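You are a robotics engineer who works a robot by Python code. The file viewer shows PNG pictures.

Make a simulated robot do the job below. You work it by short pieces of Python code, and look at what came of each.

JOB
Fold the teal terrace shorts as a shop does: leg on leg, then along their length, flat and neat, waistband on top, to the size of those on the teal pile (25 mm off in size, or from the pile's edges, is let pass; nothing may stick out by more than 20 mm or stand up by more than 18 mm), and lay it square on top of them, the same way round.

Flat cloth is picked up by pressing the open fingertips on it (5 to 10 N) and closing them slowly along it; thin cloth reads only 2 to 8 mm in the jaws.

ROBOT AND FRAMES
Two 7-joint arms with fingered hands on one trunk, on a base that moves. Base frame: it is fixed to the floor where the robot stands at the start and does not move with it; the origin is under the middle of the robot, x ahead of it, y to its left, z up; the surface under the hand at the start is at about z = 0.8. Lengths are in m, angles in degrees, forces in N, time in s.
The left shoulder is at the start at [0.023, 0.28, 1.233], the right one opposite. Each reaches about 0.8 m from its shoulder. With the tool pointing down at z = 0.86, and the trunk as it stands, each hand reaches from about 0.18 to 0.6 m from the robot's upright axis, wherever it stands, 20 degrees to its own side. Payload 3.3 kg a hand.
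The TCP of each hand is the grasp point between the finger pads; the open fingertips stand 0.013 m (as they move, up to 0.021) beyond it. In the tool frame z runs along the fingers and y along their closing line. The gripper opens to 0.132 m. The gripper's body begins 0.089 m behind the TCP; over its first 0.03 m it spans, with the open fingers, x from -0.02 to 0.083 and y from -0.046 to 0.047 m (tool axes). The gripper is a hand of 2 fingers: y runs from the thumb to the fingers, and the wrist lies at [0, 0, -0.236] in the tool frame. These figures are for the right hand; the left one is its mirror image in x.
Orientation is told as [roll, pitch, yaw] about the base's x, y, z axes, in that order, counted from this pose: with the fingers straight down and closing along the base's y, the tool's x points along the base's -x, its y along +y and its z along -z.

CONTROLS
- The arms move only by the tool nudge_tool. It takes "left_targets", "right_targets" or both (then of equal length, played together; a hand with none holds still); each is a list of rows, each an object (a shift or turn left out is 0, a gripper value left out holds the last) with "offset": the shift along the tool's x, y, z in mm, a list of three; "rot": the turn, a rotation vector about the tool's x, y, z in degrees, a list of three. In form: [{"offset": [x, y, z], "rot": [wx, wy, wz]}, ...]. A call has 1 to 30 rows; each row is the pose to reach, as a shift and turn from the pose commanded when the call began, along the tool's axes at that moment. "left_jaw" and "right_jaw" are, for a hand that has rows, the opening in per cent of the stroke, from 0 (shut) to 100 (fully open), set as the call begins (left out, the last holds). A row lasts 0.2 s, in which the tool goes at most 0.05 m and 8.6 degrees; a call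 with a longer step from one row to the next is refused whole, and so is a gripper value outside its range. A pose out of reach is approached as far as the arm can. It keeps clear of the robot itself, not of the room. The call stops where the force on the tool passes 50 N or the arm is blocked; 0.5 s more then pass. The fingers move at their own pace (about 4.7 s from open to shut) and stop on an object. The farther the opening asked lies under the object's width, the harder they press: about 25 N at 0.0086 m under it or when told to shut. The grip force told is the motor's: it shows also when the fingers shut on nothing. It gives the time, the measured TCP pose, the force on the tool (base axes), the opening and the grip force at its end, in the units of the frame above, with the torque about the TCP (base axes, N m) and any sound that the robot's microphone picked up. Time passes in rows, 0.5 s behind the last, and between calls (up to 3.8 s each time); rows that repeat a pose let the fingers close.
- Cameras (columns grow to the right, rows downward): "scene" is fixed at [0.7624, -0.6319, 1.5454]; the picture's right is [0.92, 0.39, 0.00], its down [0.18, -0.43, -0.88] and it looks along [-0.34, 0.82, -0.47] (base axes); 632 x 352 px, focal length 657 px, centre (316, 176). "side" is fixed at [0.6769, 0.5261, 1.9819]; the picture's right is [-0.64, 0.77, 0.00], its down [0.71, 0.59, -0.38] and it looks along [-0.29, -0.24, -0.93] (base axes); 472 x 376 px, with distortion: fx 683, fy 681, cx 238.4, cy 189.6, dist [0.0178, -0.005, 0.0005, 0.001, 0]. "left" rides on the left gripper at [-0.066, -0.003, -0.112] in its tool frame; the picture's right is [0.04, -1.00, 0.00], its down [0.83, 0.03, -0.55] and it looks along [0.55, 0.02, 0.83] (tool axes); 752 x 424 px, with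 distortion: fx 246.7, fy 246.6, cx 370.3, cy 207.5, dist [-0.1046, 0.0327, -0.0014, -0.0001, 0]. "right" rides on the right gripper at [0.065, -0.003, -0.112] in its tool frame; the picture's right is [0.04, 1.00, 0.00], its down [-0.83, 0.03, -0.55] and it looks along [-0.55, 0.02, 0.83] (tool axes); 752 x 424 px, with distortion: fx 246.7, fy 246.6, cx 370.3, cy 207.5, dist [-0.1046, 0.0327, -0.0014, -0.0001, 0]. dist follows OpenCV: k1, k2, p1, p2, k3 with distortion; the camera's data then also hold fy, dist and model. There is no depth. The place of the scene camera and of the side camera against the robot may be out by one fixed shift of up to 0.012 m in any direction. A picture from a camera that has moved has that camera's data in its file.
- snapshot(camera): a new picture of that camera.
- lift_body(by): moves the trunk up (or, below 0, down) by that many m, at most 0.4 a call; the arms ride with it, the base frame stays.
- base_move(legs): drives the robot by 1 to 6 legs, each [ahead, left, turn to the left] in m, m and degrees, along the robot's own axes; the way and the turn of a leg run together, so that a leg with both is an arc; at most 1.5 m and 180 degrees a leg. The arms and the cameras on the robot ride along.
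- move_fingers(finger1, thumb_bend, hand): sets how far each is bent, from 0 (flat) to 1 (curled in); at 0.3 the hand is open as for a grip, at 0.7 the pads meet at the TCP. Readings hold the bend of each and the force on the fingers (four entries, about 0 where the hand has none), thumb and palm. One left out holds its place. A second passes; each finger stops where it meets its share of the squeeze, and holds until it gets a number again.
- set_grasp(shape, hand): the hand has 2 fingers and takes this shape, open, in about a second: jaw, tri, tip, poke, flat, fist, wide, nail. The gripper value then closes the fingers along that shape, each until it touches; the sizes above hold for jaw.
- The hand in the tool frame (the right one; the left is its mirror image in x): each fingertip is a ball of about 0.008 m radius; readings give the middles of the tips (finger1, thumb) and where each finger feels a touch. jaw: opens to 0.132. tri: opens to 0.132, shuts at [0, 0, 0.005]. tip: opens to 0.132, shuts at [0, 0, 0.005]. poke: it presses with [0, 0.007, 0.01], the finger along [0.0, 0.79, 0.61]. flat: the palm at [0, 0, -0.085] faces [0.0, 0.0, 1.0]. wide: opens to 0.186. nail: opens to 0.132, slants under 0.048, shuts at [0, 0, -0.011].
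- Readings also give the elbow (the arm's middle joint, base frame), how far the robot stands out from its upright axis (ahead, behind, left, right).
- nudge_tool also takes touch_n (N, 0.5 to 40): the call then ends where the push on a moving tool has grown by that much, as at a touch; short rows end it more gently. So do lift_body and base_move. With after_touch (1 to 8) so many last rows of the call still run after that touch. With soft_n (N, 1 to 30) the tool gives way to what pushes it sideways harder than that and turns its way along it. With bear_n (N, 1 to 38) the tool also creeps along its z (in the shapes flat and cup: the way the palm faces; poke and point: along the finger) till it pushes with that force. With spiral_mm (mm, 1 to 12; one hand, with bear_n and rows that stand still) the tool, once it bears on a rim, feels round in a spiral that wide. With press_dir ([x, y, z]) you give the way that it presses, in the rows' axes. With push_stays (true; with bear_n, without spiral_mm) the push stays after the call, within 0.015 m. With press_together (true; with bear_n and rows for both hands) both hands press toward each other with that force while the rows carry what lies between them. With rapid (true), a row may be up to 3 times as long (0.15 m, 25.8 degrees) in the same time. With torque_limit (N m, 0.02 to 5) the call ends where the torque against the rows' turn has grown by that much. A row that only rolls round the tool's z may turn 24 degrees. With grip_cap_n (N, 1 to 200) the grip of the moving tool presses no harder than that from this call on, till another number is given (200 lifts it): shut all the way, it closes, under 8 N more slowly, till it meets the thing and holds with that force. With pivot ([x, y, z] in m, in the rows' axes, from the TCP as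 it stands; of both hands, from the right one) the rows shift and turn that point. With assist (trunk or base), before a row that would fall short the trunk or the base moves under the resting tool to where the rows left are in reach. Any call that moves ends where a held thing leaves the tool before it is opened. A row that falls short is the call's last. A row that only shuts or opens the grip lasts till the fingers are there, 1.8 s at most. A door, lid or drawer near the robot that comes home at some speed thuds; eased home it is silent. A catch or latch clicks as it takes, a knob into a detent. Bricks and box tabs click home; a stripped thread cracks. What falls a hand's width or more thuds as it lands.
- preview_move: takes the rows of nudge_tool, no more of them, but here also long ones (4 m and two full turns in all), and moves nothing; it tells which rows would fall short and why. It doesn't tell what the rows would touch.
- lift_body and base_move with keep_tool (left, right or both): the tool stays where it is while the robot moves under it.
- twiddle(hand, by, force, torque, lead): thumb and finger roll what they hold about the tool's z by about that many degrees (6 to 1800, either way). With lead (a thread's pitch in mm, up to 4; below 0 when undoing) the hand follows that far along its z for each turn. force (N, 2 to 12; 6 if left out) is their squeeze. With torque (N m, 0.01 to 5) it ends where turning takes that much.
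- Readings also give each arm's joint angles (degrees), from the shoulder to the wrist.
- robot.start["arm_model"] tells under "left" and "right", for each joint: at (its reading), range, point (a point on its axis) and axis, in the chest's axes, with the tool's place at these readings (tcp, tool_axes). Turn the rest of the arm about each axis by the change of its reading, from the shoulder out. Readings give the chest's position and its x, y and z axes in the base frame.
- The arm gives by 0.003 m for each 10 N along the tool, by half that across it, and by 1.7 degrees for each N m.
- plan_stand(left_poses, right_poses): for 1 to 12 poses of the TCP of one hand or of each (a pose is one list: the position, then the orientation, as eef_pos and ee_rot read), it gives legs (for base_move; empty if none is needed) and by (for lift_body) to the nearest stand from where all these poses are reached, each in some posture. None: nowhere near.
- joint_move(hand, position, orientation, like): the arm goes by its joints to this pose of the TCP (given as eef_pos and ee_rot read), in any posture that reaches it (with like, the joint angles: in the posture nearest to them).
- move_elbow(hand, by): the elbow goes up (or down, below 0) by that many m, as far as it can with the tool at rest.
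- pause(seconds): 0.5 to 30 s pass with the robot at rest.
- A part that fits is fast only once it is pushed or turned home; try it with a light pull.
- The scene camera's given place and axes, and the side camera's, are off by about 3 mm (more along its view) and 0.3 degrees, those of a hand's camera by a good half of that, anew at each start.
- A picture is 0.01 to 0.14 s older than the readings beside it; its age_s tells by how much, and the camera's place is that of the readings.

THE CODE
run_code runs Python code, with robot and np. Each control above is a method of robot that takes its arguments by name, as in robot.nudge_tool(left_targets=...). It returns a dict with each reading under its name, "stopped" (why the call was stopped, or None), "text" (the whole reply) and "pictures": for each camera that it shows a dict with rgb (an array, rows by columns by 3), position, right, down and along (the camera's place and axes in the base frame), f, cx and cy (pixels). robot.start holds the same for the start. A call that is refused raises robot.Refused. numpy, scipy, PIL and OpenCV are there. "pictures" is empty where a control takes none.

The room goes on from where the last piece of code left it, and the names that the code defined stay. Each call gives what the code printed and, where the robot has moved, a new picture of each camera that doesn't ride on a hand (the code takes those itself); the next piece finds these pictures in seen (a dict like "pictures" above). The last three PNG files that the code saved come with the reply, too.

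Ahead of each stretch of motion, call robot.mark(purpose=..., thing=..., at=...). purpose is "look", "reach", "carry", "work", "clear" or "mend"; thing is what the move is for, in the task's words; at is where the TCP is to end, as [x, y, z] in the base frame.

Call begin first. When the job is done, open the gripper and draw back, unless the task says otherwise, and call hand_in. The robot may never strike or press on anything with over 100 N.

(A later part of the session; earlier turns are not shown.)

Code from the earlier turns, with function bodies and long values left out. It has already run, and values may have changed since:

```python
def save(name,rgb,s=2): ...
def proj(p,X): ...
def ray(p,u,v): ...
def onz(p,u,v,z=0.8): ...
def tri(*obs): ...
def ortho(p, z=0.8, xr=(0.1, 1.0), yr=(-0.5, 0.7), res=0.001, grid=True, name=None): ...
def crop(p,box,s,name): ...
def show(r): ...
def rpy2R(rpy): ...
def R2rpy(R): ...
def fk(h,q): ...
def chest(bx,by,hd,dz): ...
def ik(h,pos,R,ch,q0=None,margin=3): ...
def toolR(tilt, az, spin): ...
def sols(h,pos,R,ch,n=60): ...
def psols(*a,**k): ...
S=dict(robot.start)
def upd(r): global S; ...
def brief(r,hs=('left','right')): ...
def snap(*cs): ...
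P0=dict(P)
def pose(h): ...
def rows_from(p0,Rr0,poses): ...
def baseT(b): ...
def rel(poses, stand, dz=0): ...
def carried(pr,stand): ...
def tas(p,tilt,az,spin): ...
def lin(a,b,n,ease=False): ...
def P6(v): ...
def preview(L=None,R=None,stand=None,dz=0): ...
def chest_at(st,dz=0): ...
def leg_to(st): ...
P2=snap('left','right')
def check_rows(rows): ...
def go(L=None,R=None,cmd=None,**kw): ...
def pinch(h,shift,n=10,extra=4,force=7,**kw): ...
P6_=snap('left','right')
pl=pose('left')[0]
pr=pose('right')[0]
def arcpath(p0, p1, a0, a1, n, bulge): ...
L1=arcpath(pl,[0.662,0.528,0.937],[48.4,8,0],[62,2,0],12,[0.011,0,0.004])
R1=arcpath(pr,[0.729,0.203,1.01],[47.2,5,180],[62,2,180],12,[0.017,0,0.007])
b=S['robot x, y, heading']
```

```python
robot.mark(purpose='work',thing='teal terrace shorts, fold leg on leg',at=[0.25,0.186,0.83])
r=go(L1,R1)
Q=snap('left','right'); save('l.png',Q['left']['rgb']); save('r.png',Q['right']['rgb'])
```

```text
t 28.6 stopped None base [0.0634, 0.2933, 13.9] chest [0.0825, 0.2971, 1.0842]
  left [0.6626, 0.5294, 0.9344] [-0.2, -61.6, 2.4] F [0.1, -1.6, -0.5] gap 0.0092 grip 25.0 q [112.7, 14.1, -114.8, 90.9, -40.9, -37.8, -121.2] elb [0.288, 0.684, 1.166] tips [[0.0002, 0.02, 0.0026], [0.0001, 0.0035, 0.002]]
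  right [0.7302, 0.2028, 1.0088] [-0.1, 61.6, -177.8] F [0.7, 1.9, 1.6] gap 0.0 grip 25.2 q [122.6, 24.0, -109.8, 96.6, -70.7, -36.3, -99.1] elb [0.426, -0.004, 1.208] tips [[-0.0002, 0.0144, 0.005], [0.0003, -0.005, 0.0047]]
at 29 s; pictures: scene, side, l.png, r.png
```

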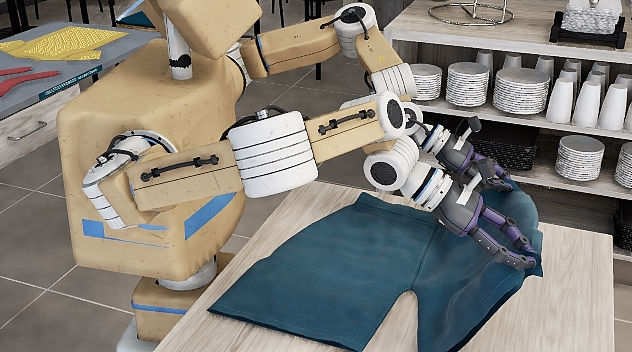

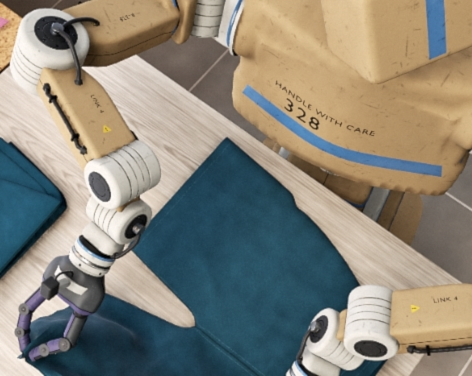

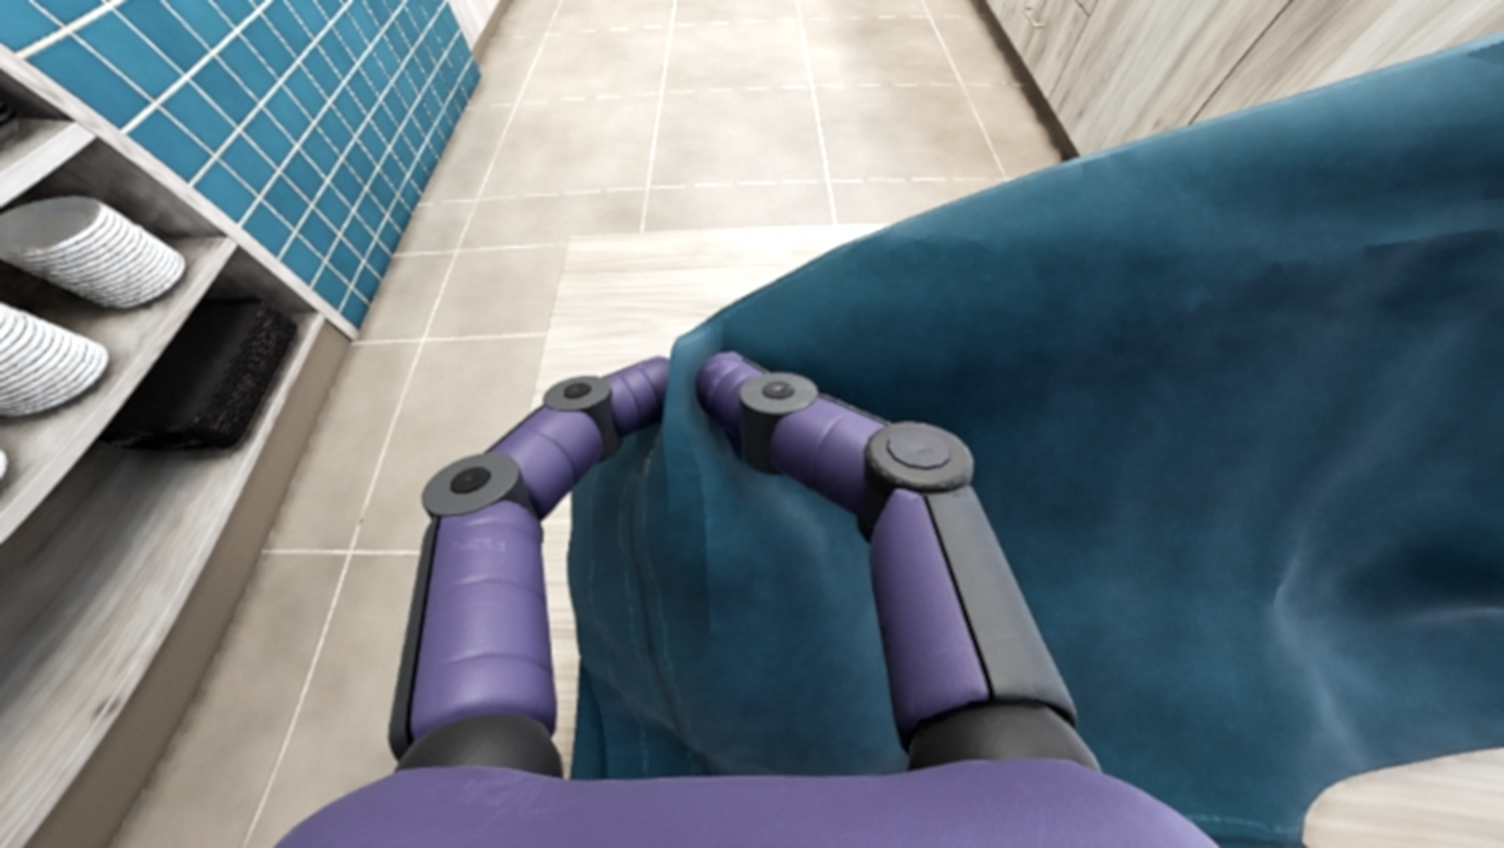

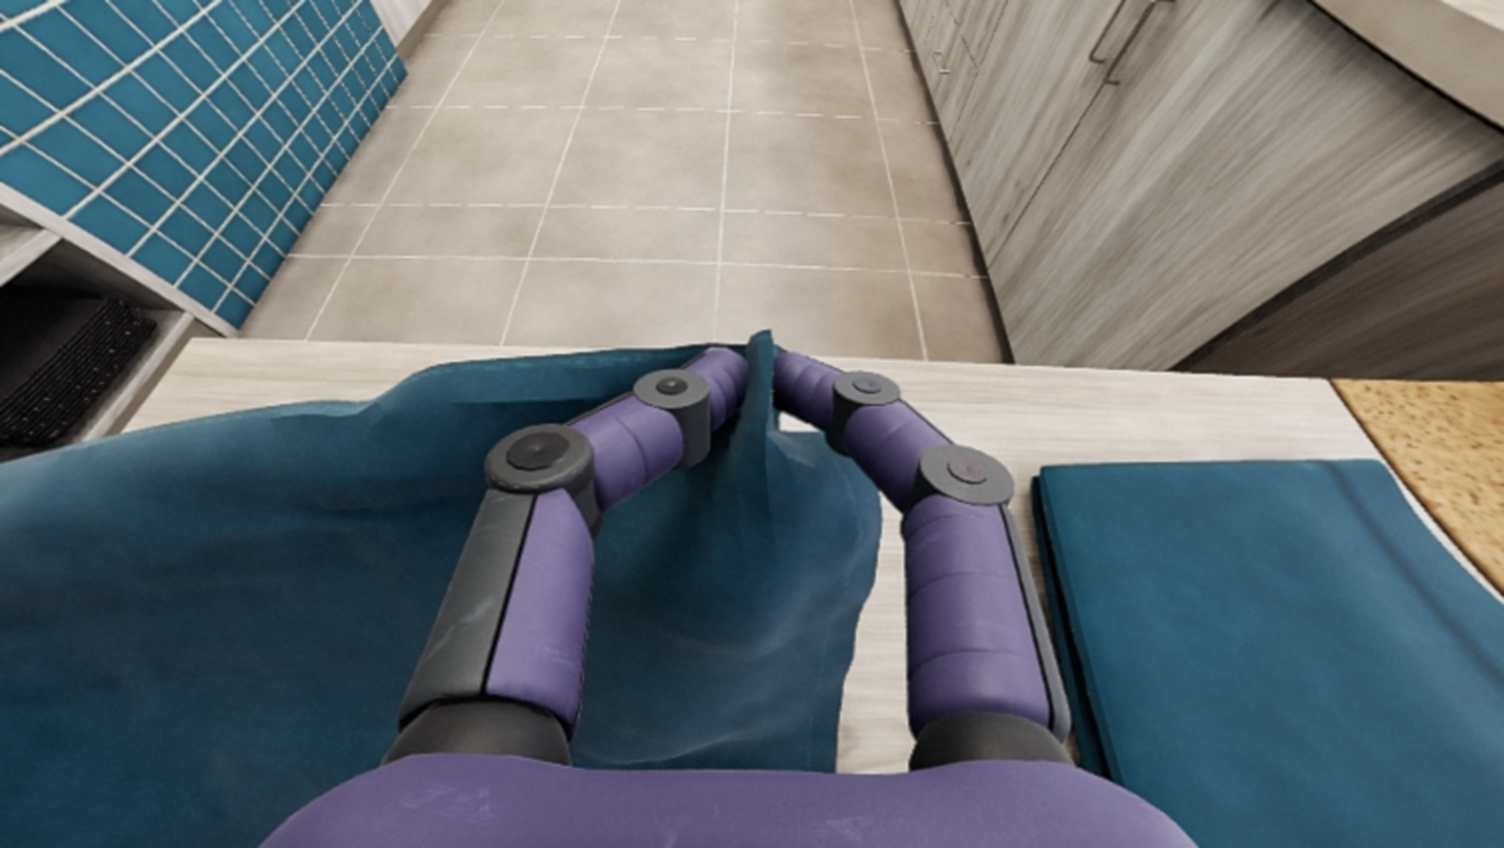

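```python
crop(seen['scene'],(380,150,600,352),5,'a.png')
crop(P2['left'],(380,40,520,230),6,'b.png')
for z in [0.1,0.15,0.2,0.25]:
    print(z,[onz(P2['left'],u,v,z).round(3)[:2].tolist() for u,v in [(440,82),(424,90),(417,105),(413,140),(418,200)]])
Rq=Q['right']
ortho(Rq,z=0.832,xr=(0.45,0.95),yr=(-0.4,0.15),res=0.0005,name='o_right.png')
```

```text
0.1 [[0.276, 0.53], [0.236, 0.579], [0.179, 0.589], [0.043, 0.565], [-0.232, 0.458]]
0.15 [[0.279, 0.544], [0.241, 0.591], [0.186, 0.6], [0.057, 0.578], [-0.203, 0.476]]
0.2 [[0.281, 0.558], [0.245, 0.602], [0.194, 0.611], [0.071, 0.59], [-0.175, 0.493]]
0.25 [[0.284, 0.572], [0.25, 0.614], [0.201, 0.622], [0.086, 0.602], [-0.147, 0.511]]
at 29 s; pictures: a.png, b.png, o_right.png
```

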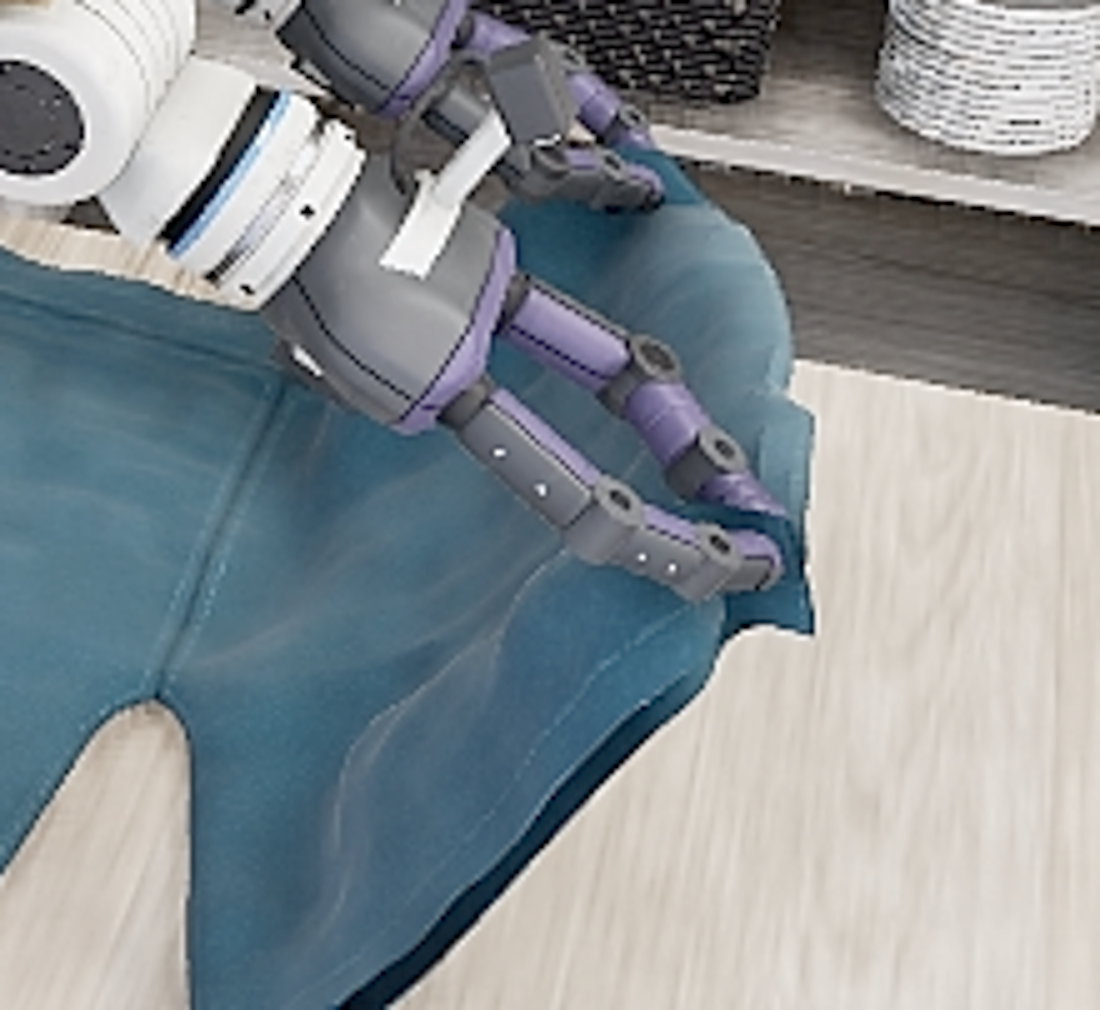

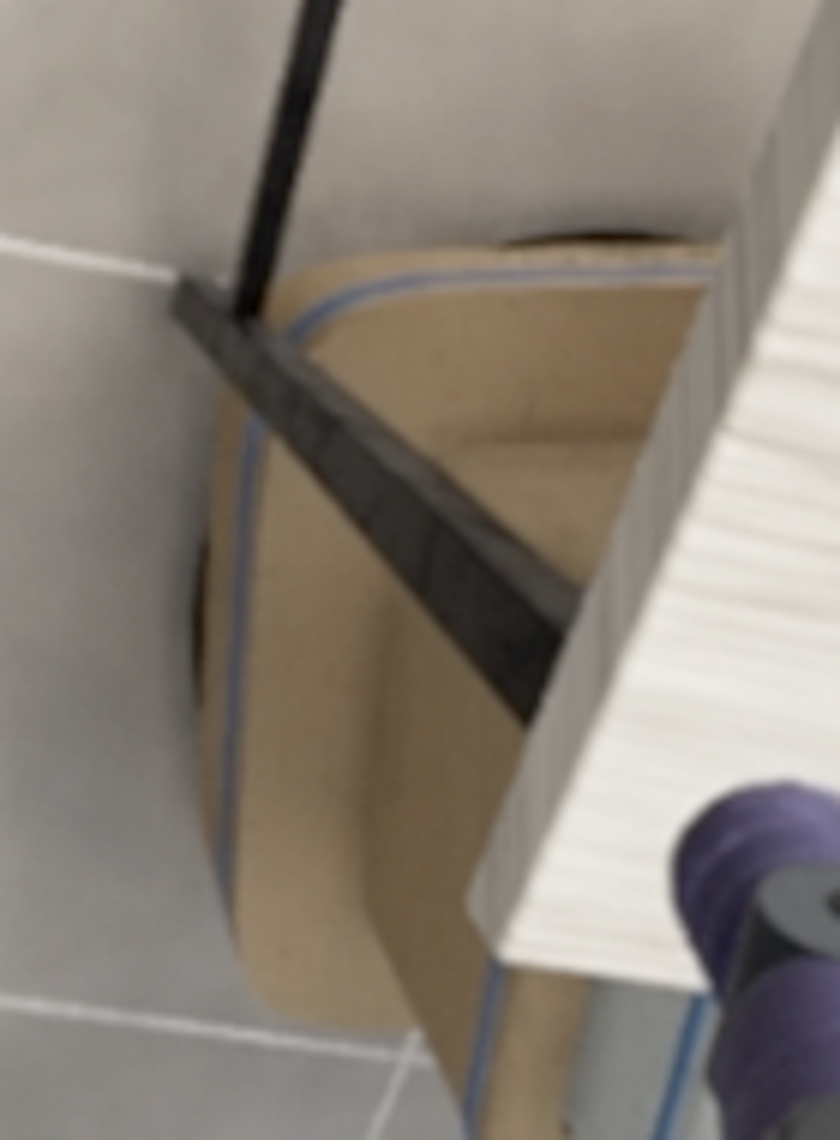

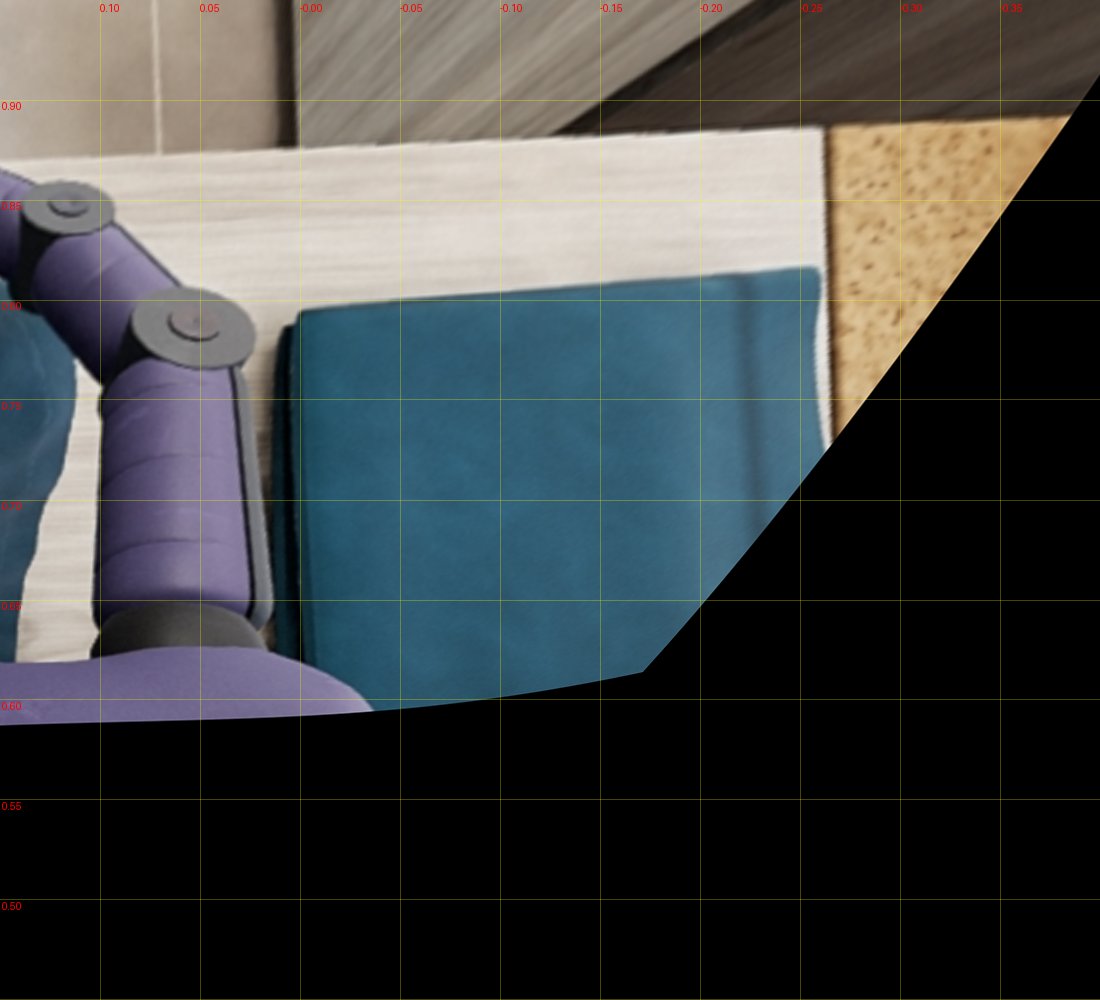

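```python
for st in [(-0.236,0.435,0)]:
  l2=carried(pose('left'),st); r2=carried(pose('right'),st); print(l2[0],r2[0],R2rpy(l2[1]),R2rpy(r2[1]))
  for tilt in [70,80,90]:
    L3=arcpath(l2[0],[0.335,0.515,0.84],[62,-11.5,0],[tilt,-10,0],12,[-0.005,0,0.005]); R3=arcpath(r2[0],[0.25,0.186,0.84],[62,-11.7,180],[tilt,-7,180],12,[-0.015,0,0.015])
    print(tilt,preview(L=L3,R=R3,stand=st)['text'])
    ch=chest_at(st)
    for h,ps in (('left',L3),('right',R3)):
        q=np.array(S[h+'_joint angles'])
        for p,R in ps: q,e1,e2=ik(h,p,R,ch,q)
        print('  ',h,q.round(),round(e1,1),(ch[0]+fk(h,q)[2][3:]@ch[1].T).round(2).tolist())
```

```text
[0.40237116 0.52024152 0.9344    ] [0.38953311 0.1869661  1.0088    ] [ -0.2 -61.6 -11.5] [-1.000e-01  6.160e+01  1.683e+02]
70 right hand would fall short: row 9, 10, 11, 12 (row 9: joint 3, 5 at its end (1 is at the shoulder); short by 0.007 m and 0.0 degrees; another posture of the arm reaches the last pose; with assist the robot looks for a place from which the rows are in reach)
left fingertips at the last pose, as now bent (base frame): [[0.6, 0.528, 0.84], [0.6, 0.511, 0.84]]
right fingertips at the last pose, as now bent (base frame): [[0.601, 0.154, 0.838], [0.599, 0.173, 0.838]]
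   left [ 102.   10. -129.  103.  -28.  -68. -116.] 0.0 [[0.09, 0.74, 1.11], [0.12, 0.58, 0.99], [0.12, 0.55, 0.92], [0.17, 0.54, 0.9]]
   right [ 113.    8. -144.  128.  -81.  -68.  -39.] 12.2 [[0.08, 0.12, 1.16], [0.05, 0.24, 1.0], [0.05, 0.19, 0.95], [0.1, 0.19, 0.92]]
80 right hand would fall short: row 7, 8, 9, 10, 11, 12 (row 7: joint 3, 5 at its end (1 is at the shoulder); short by 0.004 m and 1.0 degrees; another posture of the arm reaches the last pose; with assist the robot looks for a place from which the rows are in reach)
left fingertips at the last pose, as now bent (base frame): [[0.6, 0.528, 0.84], [0.6, 0.511, 0.84]]
right fingertips at the last pose, as now bent (base frame): [[0.602, 0.155, 0.839], [0.599, 0.173, 0.839]]
   left [ 103.    0. -144.  101.  -17.  -79. -109.] 0.0 [[0.09, 0.7, 1.11], [0.11, 0.58, 0.95], [0.11, 0.56, 0.88], [0.16, 0.55, 0.87]]
   right [  85.   33. -120.  125.  -47. -106. -107.] 0.0 [[0.05, 0.01, 1.03], [0.05, 0.19, 0.94], [0.02, 0.21, 0.88], [0.07, 0.21, 0.87]]
90 right hand would fall short: row 6, 7, 8, 9, 10, 11, 12 (row 6: joint 3, 5 at its end (1 is at the shoulder); short by 0.008 m and 1.0 degrees; another posture of the arm reaches the last pose; with assist the robot looks for a place from which the rows are in reach)
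left fingertips at the last pose, as now bent (base frame): [[0.6, 0.528, 0.841], [0.6, 0.511, 0.84]]
right fingertips at the last pose, as now bent (base frame): [[0.602, 0.155, 0.84], [0.599, 0.173, 0.84]]
   left [  94.  -11. -144.   89.  -64.  -89.  -61.] 0.9 [[0.08, 0.64, 1.06], [0.09, 0.52, 0.9], [0.1, 0.55, 0.84], [0.16, 0.54, 0.84]]
   right [  94.   20. -144.  120.  -26. -112. -103.] 4.0 [[0.08, 0.07, 1.06], [0.05, 0.19, 0.91], [0.02, 0.21, 0.85], [0.07, 0.21, 0.85]]
at 29 s; pictures: scene, side
```

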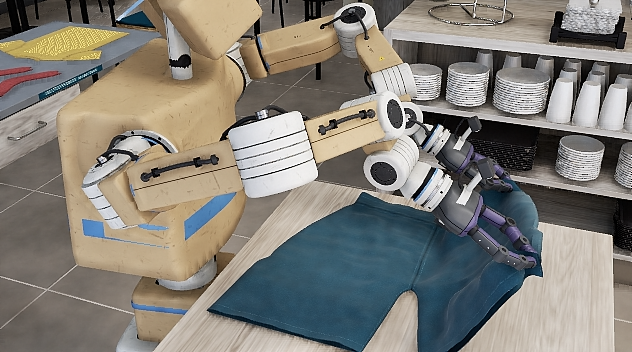

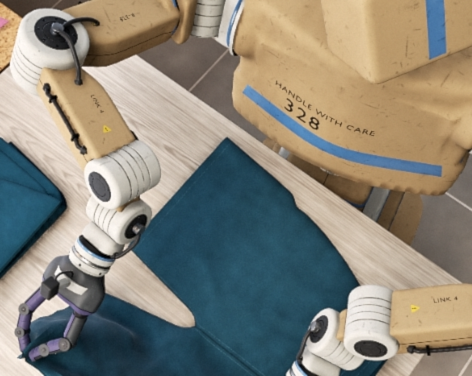

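```python
st0=(-0.24,0.435,0)
l2=carried(pose('left'),st0); r2=carried(pose('right'),st0)
def short(t): return ' | '.join(s[:110] for s in t.split('\n') if 'fingertips' not in s)
for st in [st0,(-0.30,0.40,0),(-0.35,0.38,0),(-0.33,0.42,-8)]:
  for tilt,az in [(60,-7),(70,-7),(80,-7),(60,10),(70,10),(80,10),(70,25),(80,25)]:
    L3=arcpath(l2[0],[0.335,0.515,0.84],[62,-11.5,0],[tilt,-10,0],12,[-0.005,0,0.005]); R3=arcpath(r2[0],[0.25,0.186,0.84],[62,-11.7,180],[tilt,az,180],12,[-0.015,0,0.015])
    print(st,tilt,az,short(preview(L=[l2]+L3,R=[r2]+R3,stand=st)['text']))
```

```text
(-0.24, 0.435, 0) 60 -7 every row is in reach
(-0.24, 0.435, 0) 70 -7 right hand would fall short: row 11, 12, 13 (row 11: joint 3, 5 at its end (1 is at the shoulder); short by 0.
(-0.24, 0.435, 0) 80 -7 right hand would fall short: row 9, 10, 11, 12, 13 (row 9: joint 3, 5 at its end (1 is at the shoulder); short
(-0.24, 0.435, 0) 60 10 every row is in reach
(-0.24, 0.435, 0) 70 10 right hand would fall short: row 11, 12, 13 (row 11: joint 3, 7 at its end (1 is at the shoulder); short by 0.
(-0.24, 0.435, 0) 80 10 every row is in reach
(-0.24, 0.435, 0) 70 25 right hand would fall short: row 10, 11, 12, 13 (row 10: joint 7 at its end (1 is at the shoulder); short by 0
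(-0.24, 0.435, 0) 80 25 right hand would fall short: row 9, 10, 11, 12, 13 (row 9: joint 3, 7 at its end (1 is at the shoulder); short
(-0.3, 0.4, 0) 60 -7 every row is in reach
(-0.3, 0.4, 0) 70 -7 every row is in reach
(-0.3, 0.4, 0) 80 -7 right hand would fall short: row 11, 12, 13 (row 11: joint 3, 5 at its end (1 is at the shoulder); short by 0.
(-0.3, 0.4, 0) 60 10 every row is in reach
(-0.3, 0.4, 0) 70 10 every row is in reach
(-0.3, 0.4, 0) 80 10 right hand would fall short: row 11, 12, 13 (row 11: joint 3, 7 at its end (1 is at the shoulder); short by 0.
(-0.3, 0.4, 0) 70 25 right hand would fall short: row 13 (row 13: joint 3, 7 at its end (1 is at the shoulder); short by 0.021 m an
(-0.3, 0.4, 0) 80 25 right hand would fall short: row 11, 12, 13 (row 11: joint 3, 7 at its end (1 is at the shoulder); short by 0.
(-0.35, 0.38, 0) 60 -7 every row is in reach
(-0.35, 0.38, 0) 70 -7 every row is in reach
(-0.35, 0.38, 0) 80 -7 every row is in reach
(-0.35, 0.38, 0) 60 10 every row is in reach
(-0.35, 0.38, 0) 70 10 every row is in reach
(-0.35, 0.38, 0) 80 10 right hand would fall short: row 13 (row 13: joint 3, 7 at its end (1 is at the shoulder); short by 0.011 m an
(-0.35, 0.38, 0) 70 25 every row is in reach
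(-0.35, 0.38, 0) 80 25 right hand would fall short: row 12, 13 (row 12: joint 3, 7 at its end (1 is at the shoulder); short by 0.007 
(-0.33, 0.42, -8) 60 -7 every row is in reach
(-0.33, 0.42, -8) 70 -7 every row is in reach
(-0.33, 0.42, -8) 80 -7 every row is in reach
(-0.33, 0.42, -8) 60 10 every row is in reach
(-0.33, 0.42, -8) 70 10 every row is in reach
(-0.33, 0.42, -8) 80 10 right hand would fall short: row 13 (row 13: joint 3, 7 at its end (1 is at the shoulder); short by 0.003 m an
(-0.33, 0.42, -8) 70 25 every row is in reach
(-0.33, 0.42, -8) 80 25 right hand would fall short: row 13 (row 13: joint 3, 7 at its end (1 is at the shoulder); short by 0.01 m and
at 29 s; pictures: scene, side
```

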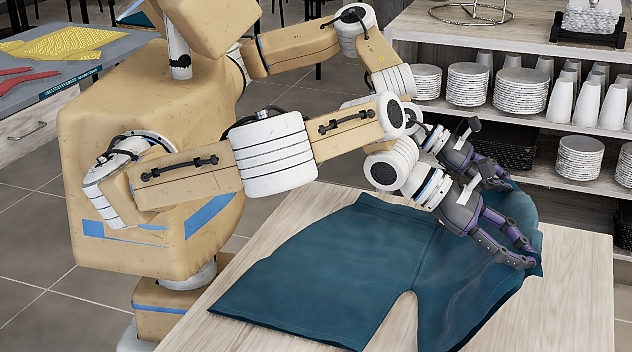

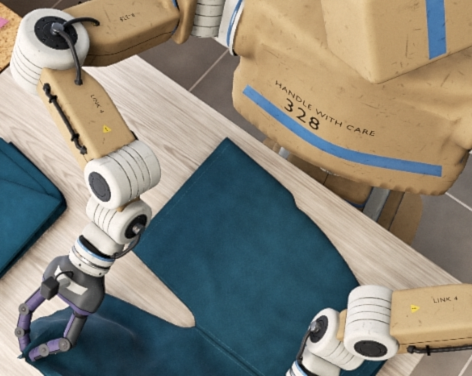

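```python
foot=onz(P2['left'],375,280,0); print('foot behind',foot, 'door',onz(P0['left'],615,240,0),onz(P0['left'],668,152,0))
assert foot[0]<-0.65
b=list(S['robot x, y, heading'])
mid=(b[0]-0.09,b[1]-0.004,b[2])
l1=leg_to(mid)
keep=S['robot x, y, heading']; S['robot x, y, heading']=list(mid); l2_=leg_to((-0.236,0.435,0)); S['robot x, y, heading']=keep
print(l1,l2_)
robot.mark(purpose='work',thing='teal terrace shorts, fold leg on leg',at=[0.39,0.187,1.009])
r=robot.base_move(legs=[l1,l2_]); brief(r)
Q=snap('left','right','scene'); save('l.png',Q['left']['rgb']); save('r.png',Q['right']['rgb']); crop(Q['scene'],(180,100,500,352),4,'a.png')
```

```text
foot behind [-0.94655428  0.51035882  0.        ] door [-0.79992011 -1.29195903  0.        ] [-0.13869399 -1.23057433  0.        ]
[-0.08832539551194621, 0.01773765789664097, 0.0] [-0.1907, 0.1704, -13.9]
t 32.2 stopped None base [-0.2383, 0.4369, -0.3] chest [-0.2207, 0.4344, 1.0842]
  left [0.3974, 0.5217, 0.935] [-0.1, -61.7, -11.5] F [0.6, -1.6, -0.2] gap 0.009 grip 25.3 q [112.8, 14.2, -114.8, 91.2, -41.1, -37.9, -121.0] elb [0.072, 0.761, 1.166] tips [[0.0002, 0.02, 0.0026], [0.0001, 0.0035, 0.002]]
  right [0.3849, 0.1884, 1.0097] [0.4, 62.0, 168.8] F [1.1, 1.2, 1.9] gap 0.0 grip 24.9 q [122.6, 23.9, -109.9, 97.1, -71.0, -36.8, -98.7] elb [0.042, 0.06, 1.208] tips [[0.0, 0.0148, 0.0062], [0.0002, -0.0036, 0.0047]]
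at 33 s; pictures: scene, side, l.png, r.png, a.png
```

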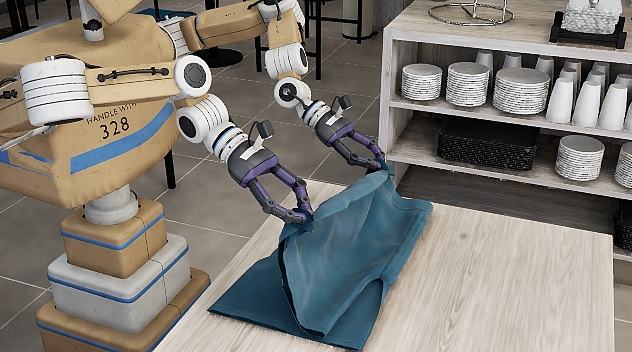

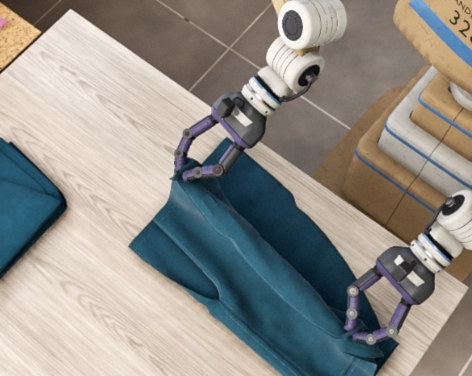

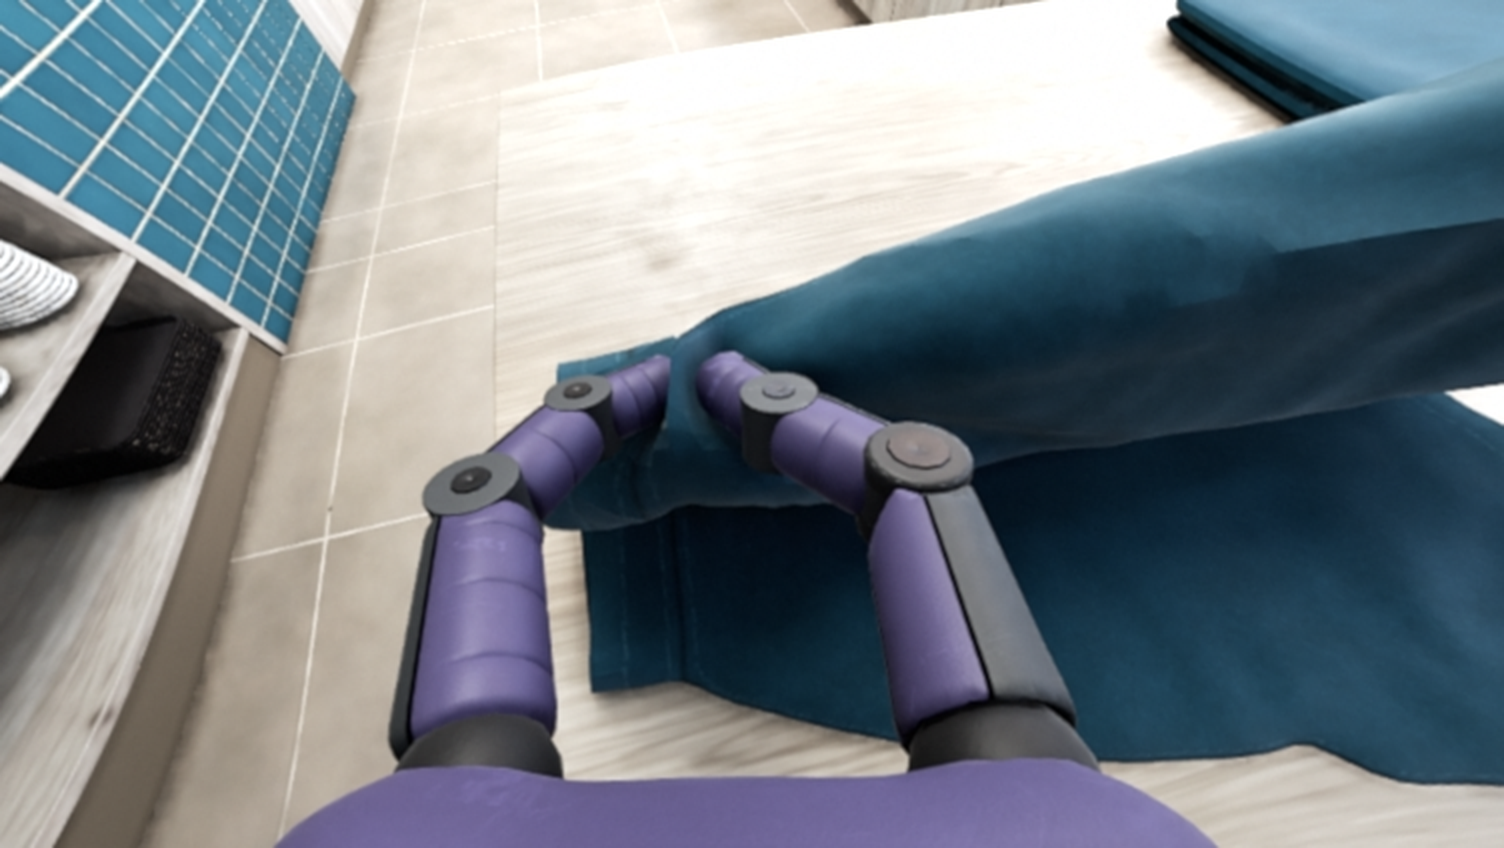

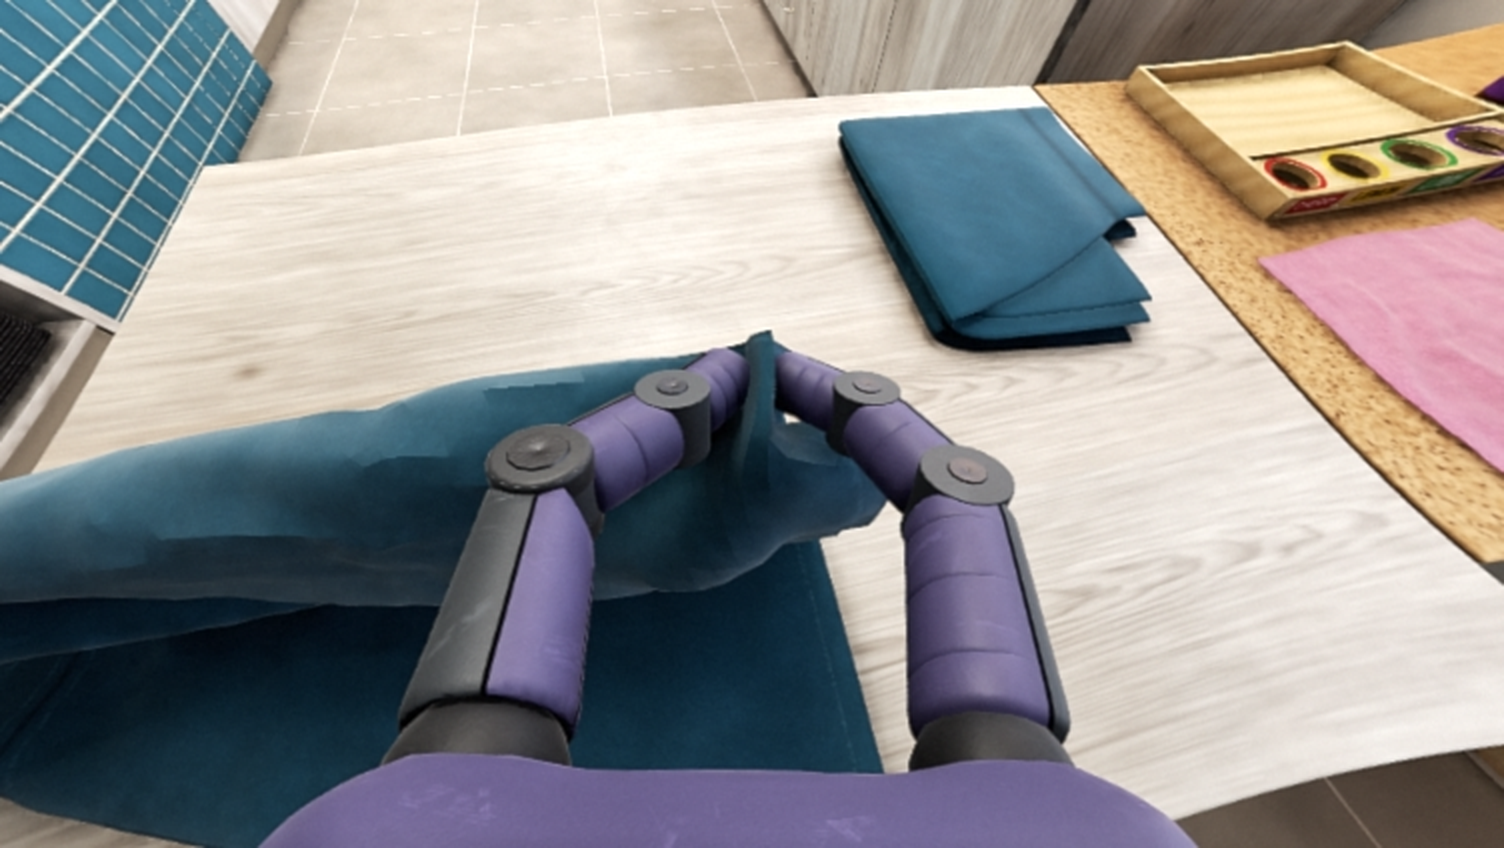

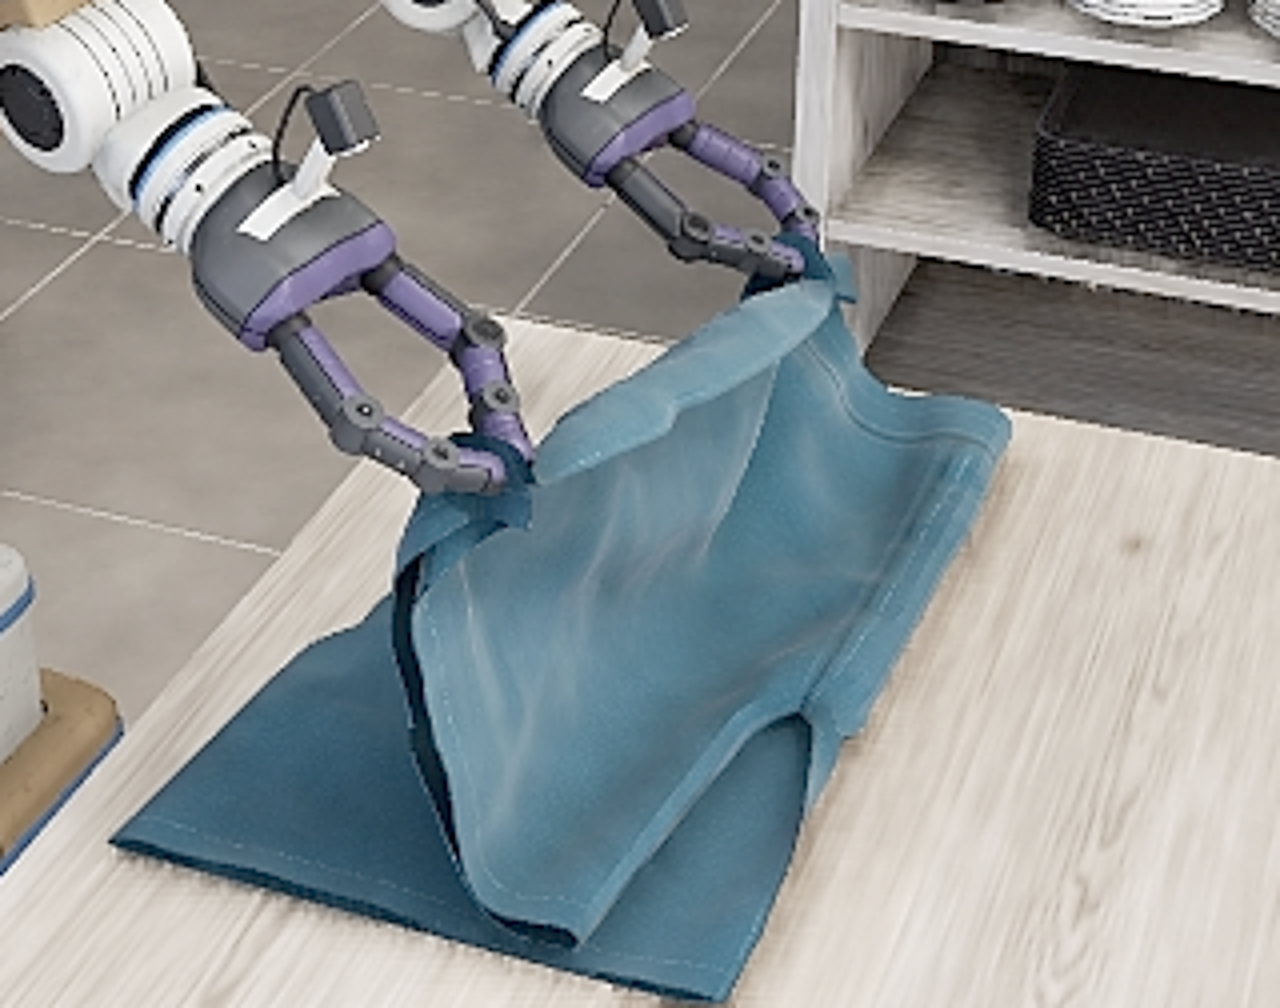

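```python
Q.update(snap('side'))
crop(Q['side'],(110,110,420,376),4,'b.png')
ortho(Q['side'],z=0.805,xr=(0.15,0.65),yr=(0.05,0.7),res=0.0005,name='o_side.png')
ortho(Q['left'],z=0.805,xr=(0.15,0.65),yr=(0.05,0.7),res=0.0005,name='o_left.png')
```

```text
at 33 s; pictures: b.png, o_side.png, o_left.png
```

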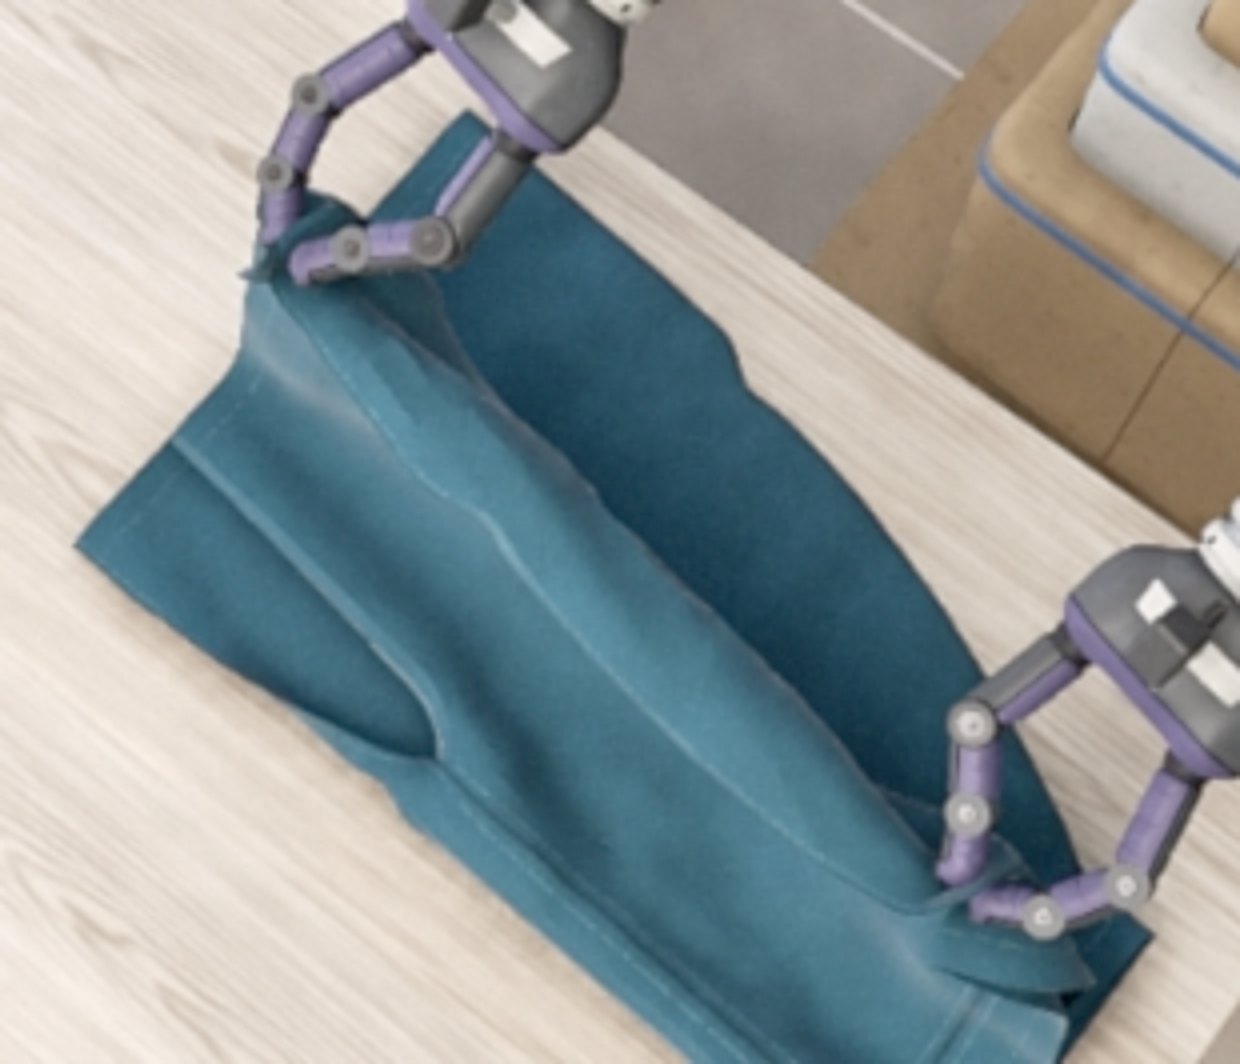

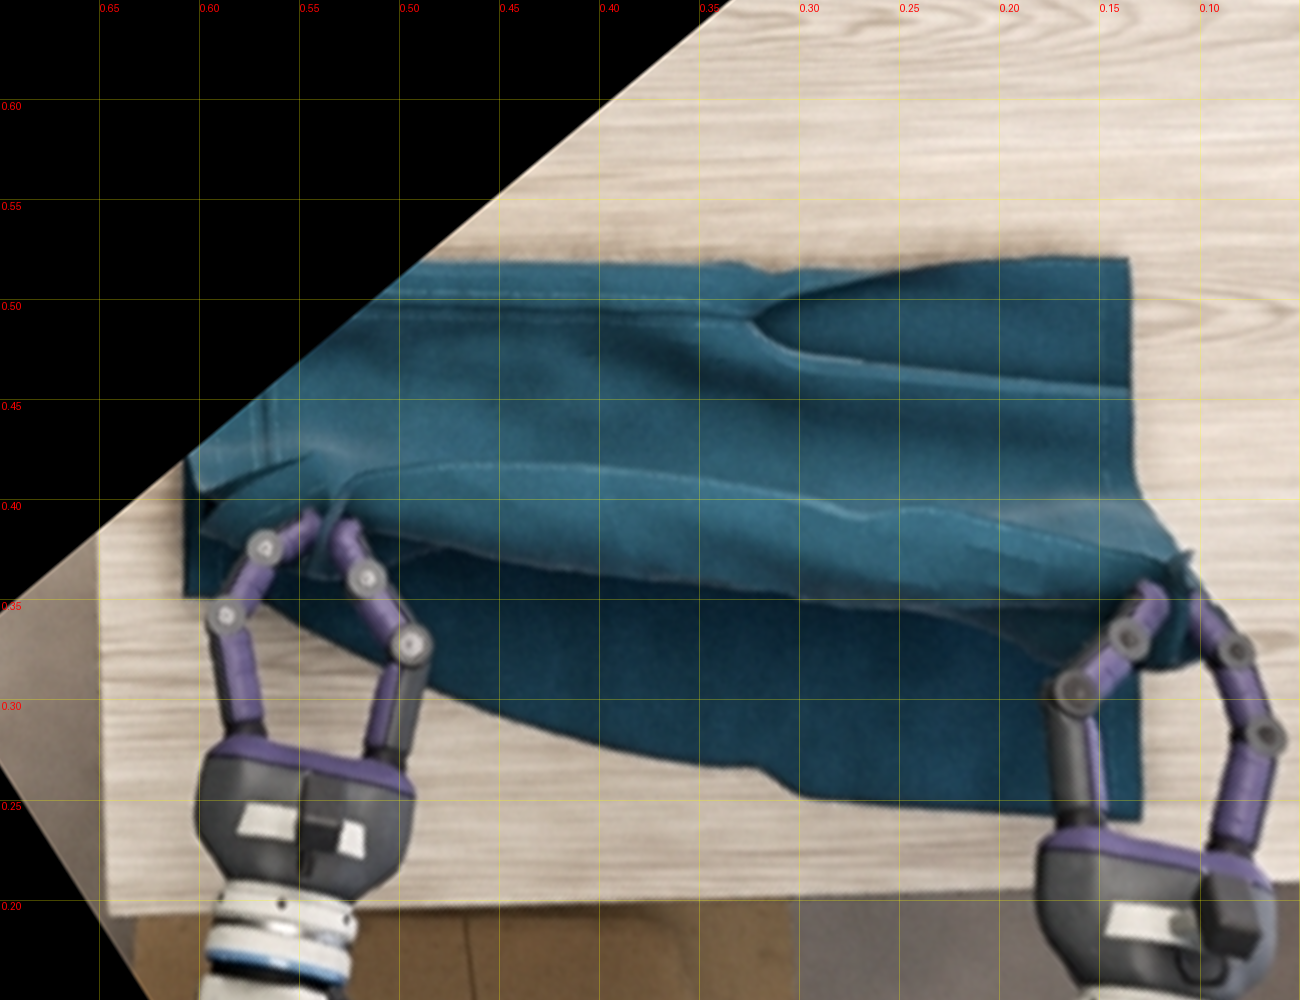

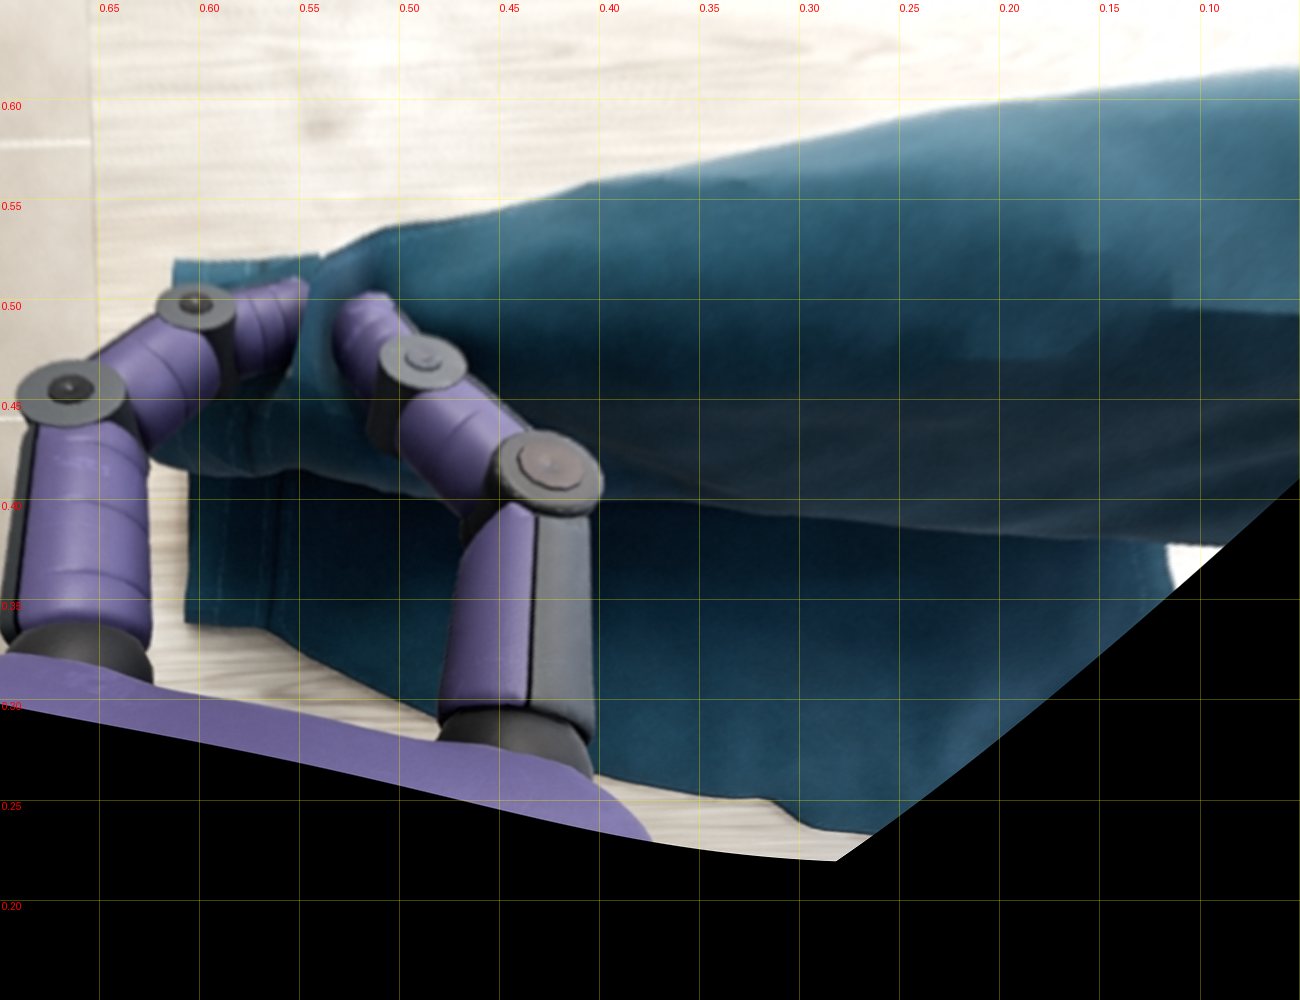

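```python
print('crotch',tri((Q['side'],110+437/4,110+757/4),(Q['scene'],180+803/4,100+713/4)))
print('inner hem top',tri((Q['side'],110+177/4,110+440/4),(Q['scene'],180+578/4,100+945/4)))
print('inner hem low',tri((Q['side'],110+77/4,110+545/4),(Q['scene'],180+725/4,100+1000/4)))
print('outer hem low',tri((Q['side'],110+470/4,110+110/4),(Q['scene'],180+110/4,100+842/4)))
pl=pose('left')[0]; pr=pose('right')[0]
for tt in [75,85]:
  La=arcpath(pl,[0.53,0.528,0.995],[61.7,-11.5,0],[tt,-5,0],8,[-0.005,0,0.012]); Ra=arcpath(pr,[0.545,0.2,1.09],[62,-11.2,180],[tt,-3,180],8,[-0.005,0,0.012])
  for te,az in [(65,-5),(70,-5),(75,0),(80,5),(80,10)]:
    Lb=arcpath(La[-1][0],[0.355,0.518,0.835],[tt,-5,0],[te,-10,0],16,[0,0,0]); Rb=arcpath(Ra[-1][0],[0.27,0.188,0.835],[tt,-3,180],[te,az,180],16,[0,0,0])
    print(tt,te,az,short(preview(L=La+Lb,R=Ra+Rb)['text']))
```

```text
crotch (array([0.4914, 0.3264, 0.8079]), [0.0014, 0.0014])
inner hem top (array([0.455 , 0.14  , 0.8079]), [0.0005, 0.0005])
inner hem low (array([0.5199, 0.1379, 0.803 ]), [0.0003, 0.0003])
outer hem low (array([0.2379, 0.1311, 0.7997]), [0.0004, 0.0004])
75 65 -5 every row is in reach
75 70 -5 every row is in reach
75 75 0 right hand would fall short: row 21, 22, 23, 24 (row 21: joint 3 at its end (1 is at the shoulder); short by 0
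75 80 5 right hand would fall short: row 20, 21, 22, 23, 24 (row 20: joint 3, 7 at its end (1 is at the shoulder); sho
75 80 10 right hand would fall short: row 20, 21, 22, 23, 24 (row 20: joint 3, 7 at its end (1 is at the shoulder); sho
85 65 -5 every row is in reach
85 70 -5 every row is in reach
85 75 0 right hand would fall short: row 21, 22, 23, 24 (row 21: joint 3, 7 at its end (1 is at the shoulder); short b
85 80 5 right hand would fall short: row 19, 20, 21, 22, 23, 24 (row 19: joint 3, 7 at its end (1 is at the shoulder);
85 80 10 right hand would fall short: row 19, 20, 21, 22, 23, 24 (row 19: joint 3, 7 at its end (1 is at the shoulder);
at 33 s; pictures: scene, side
```

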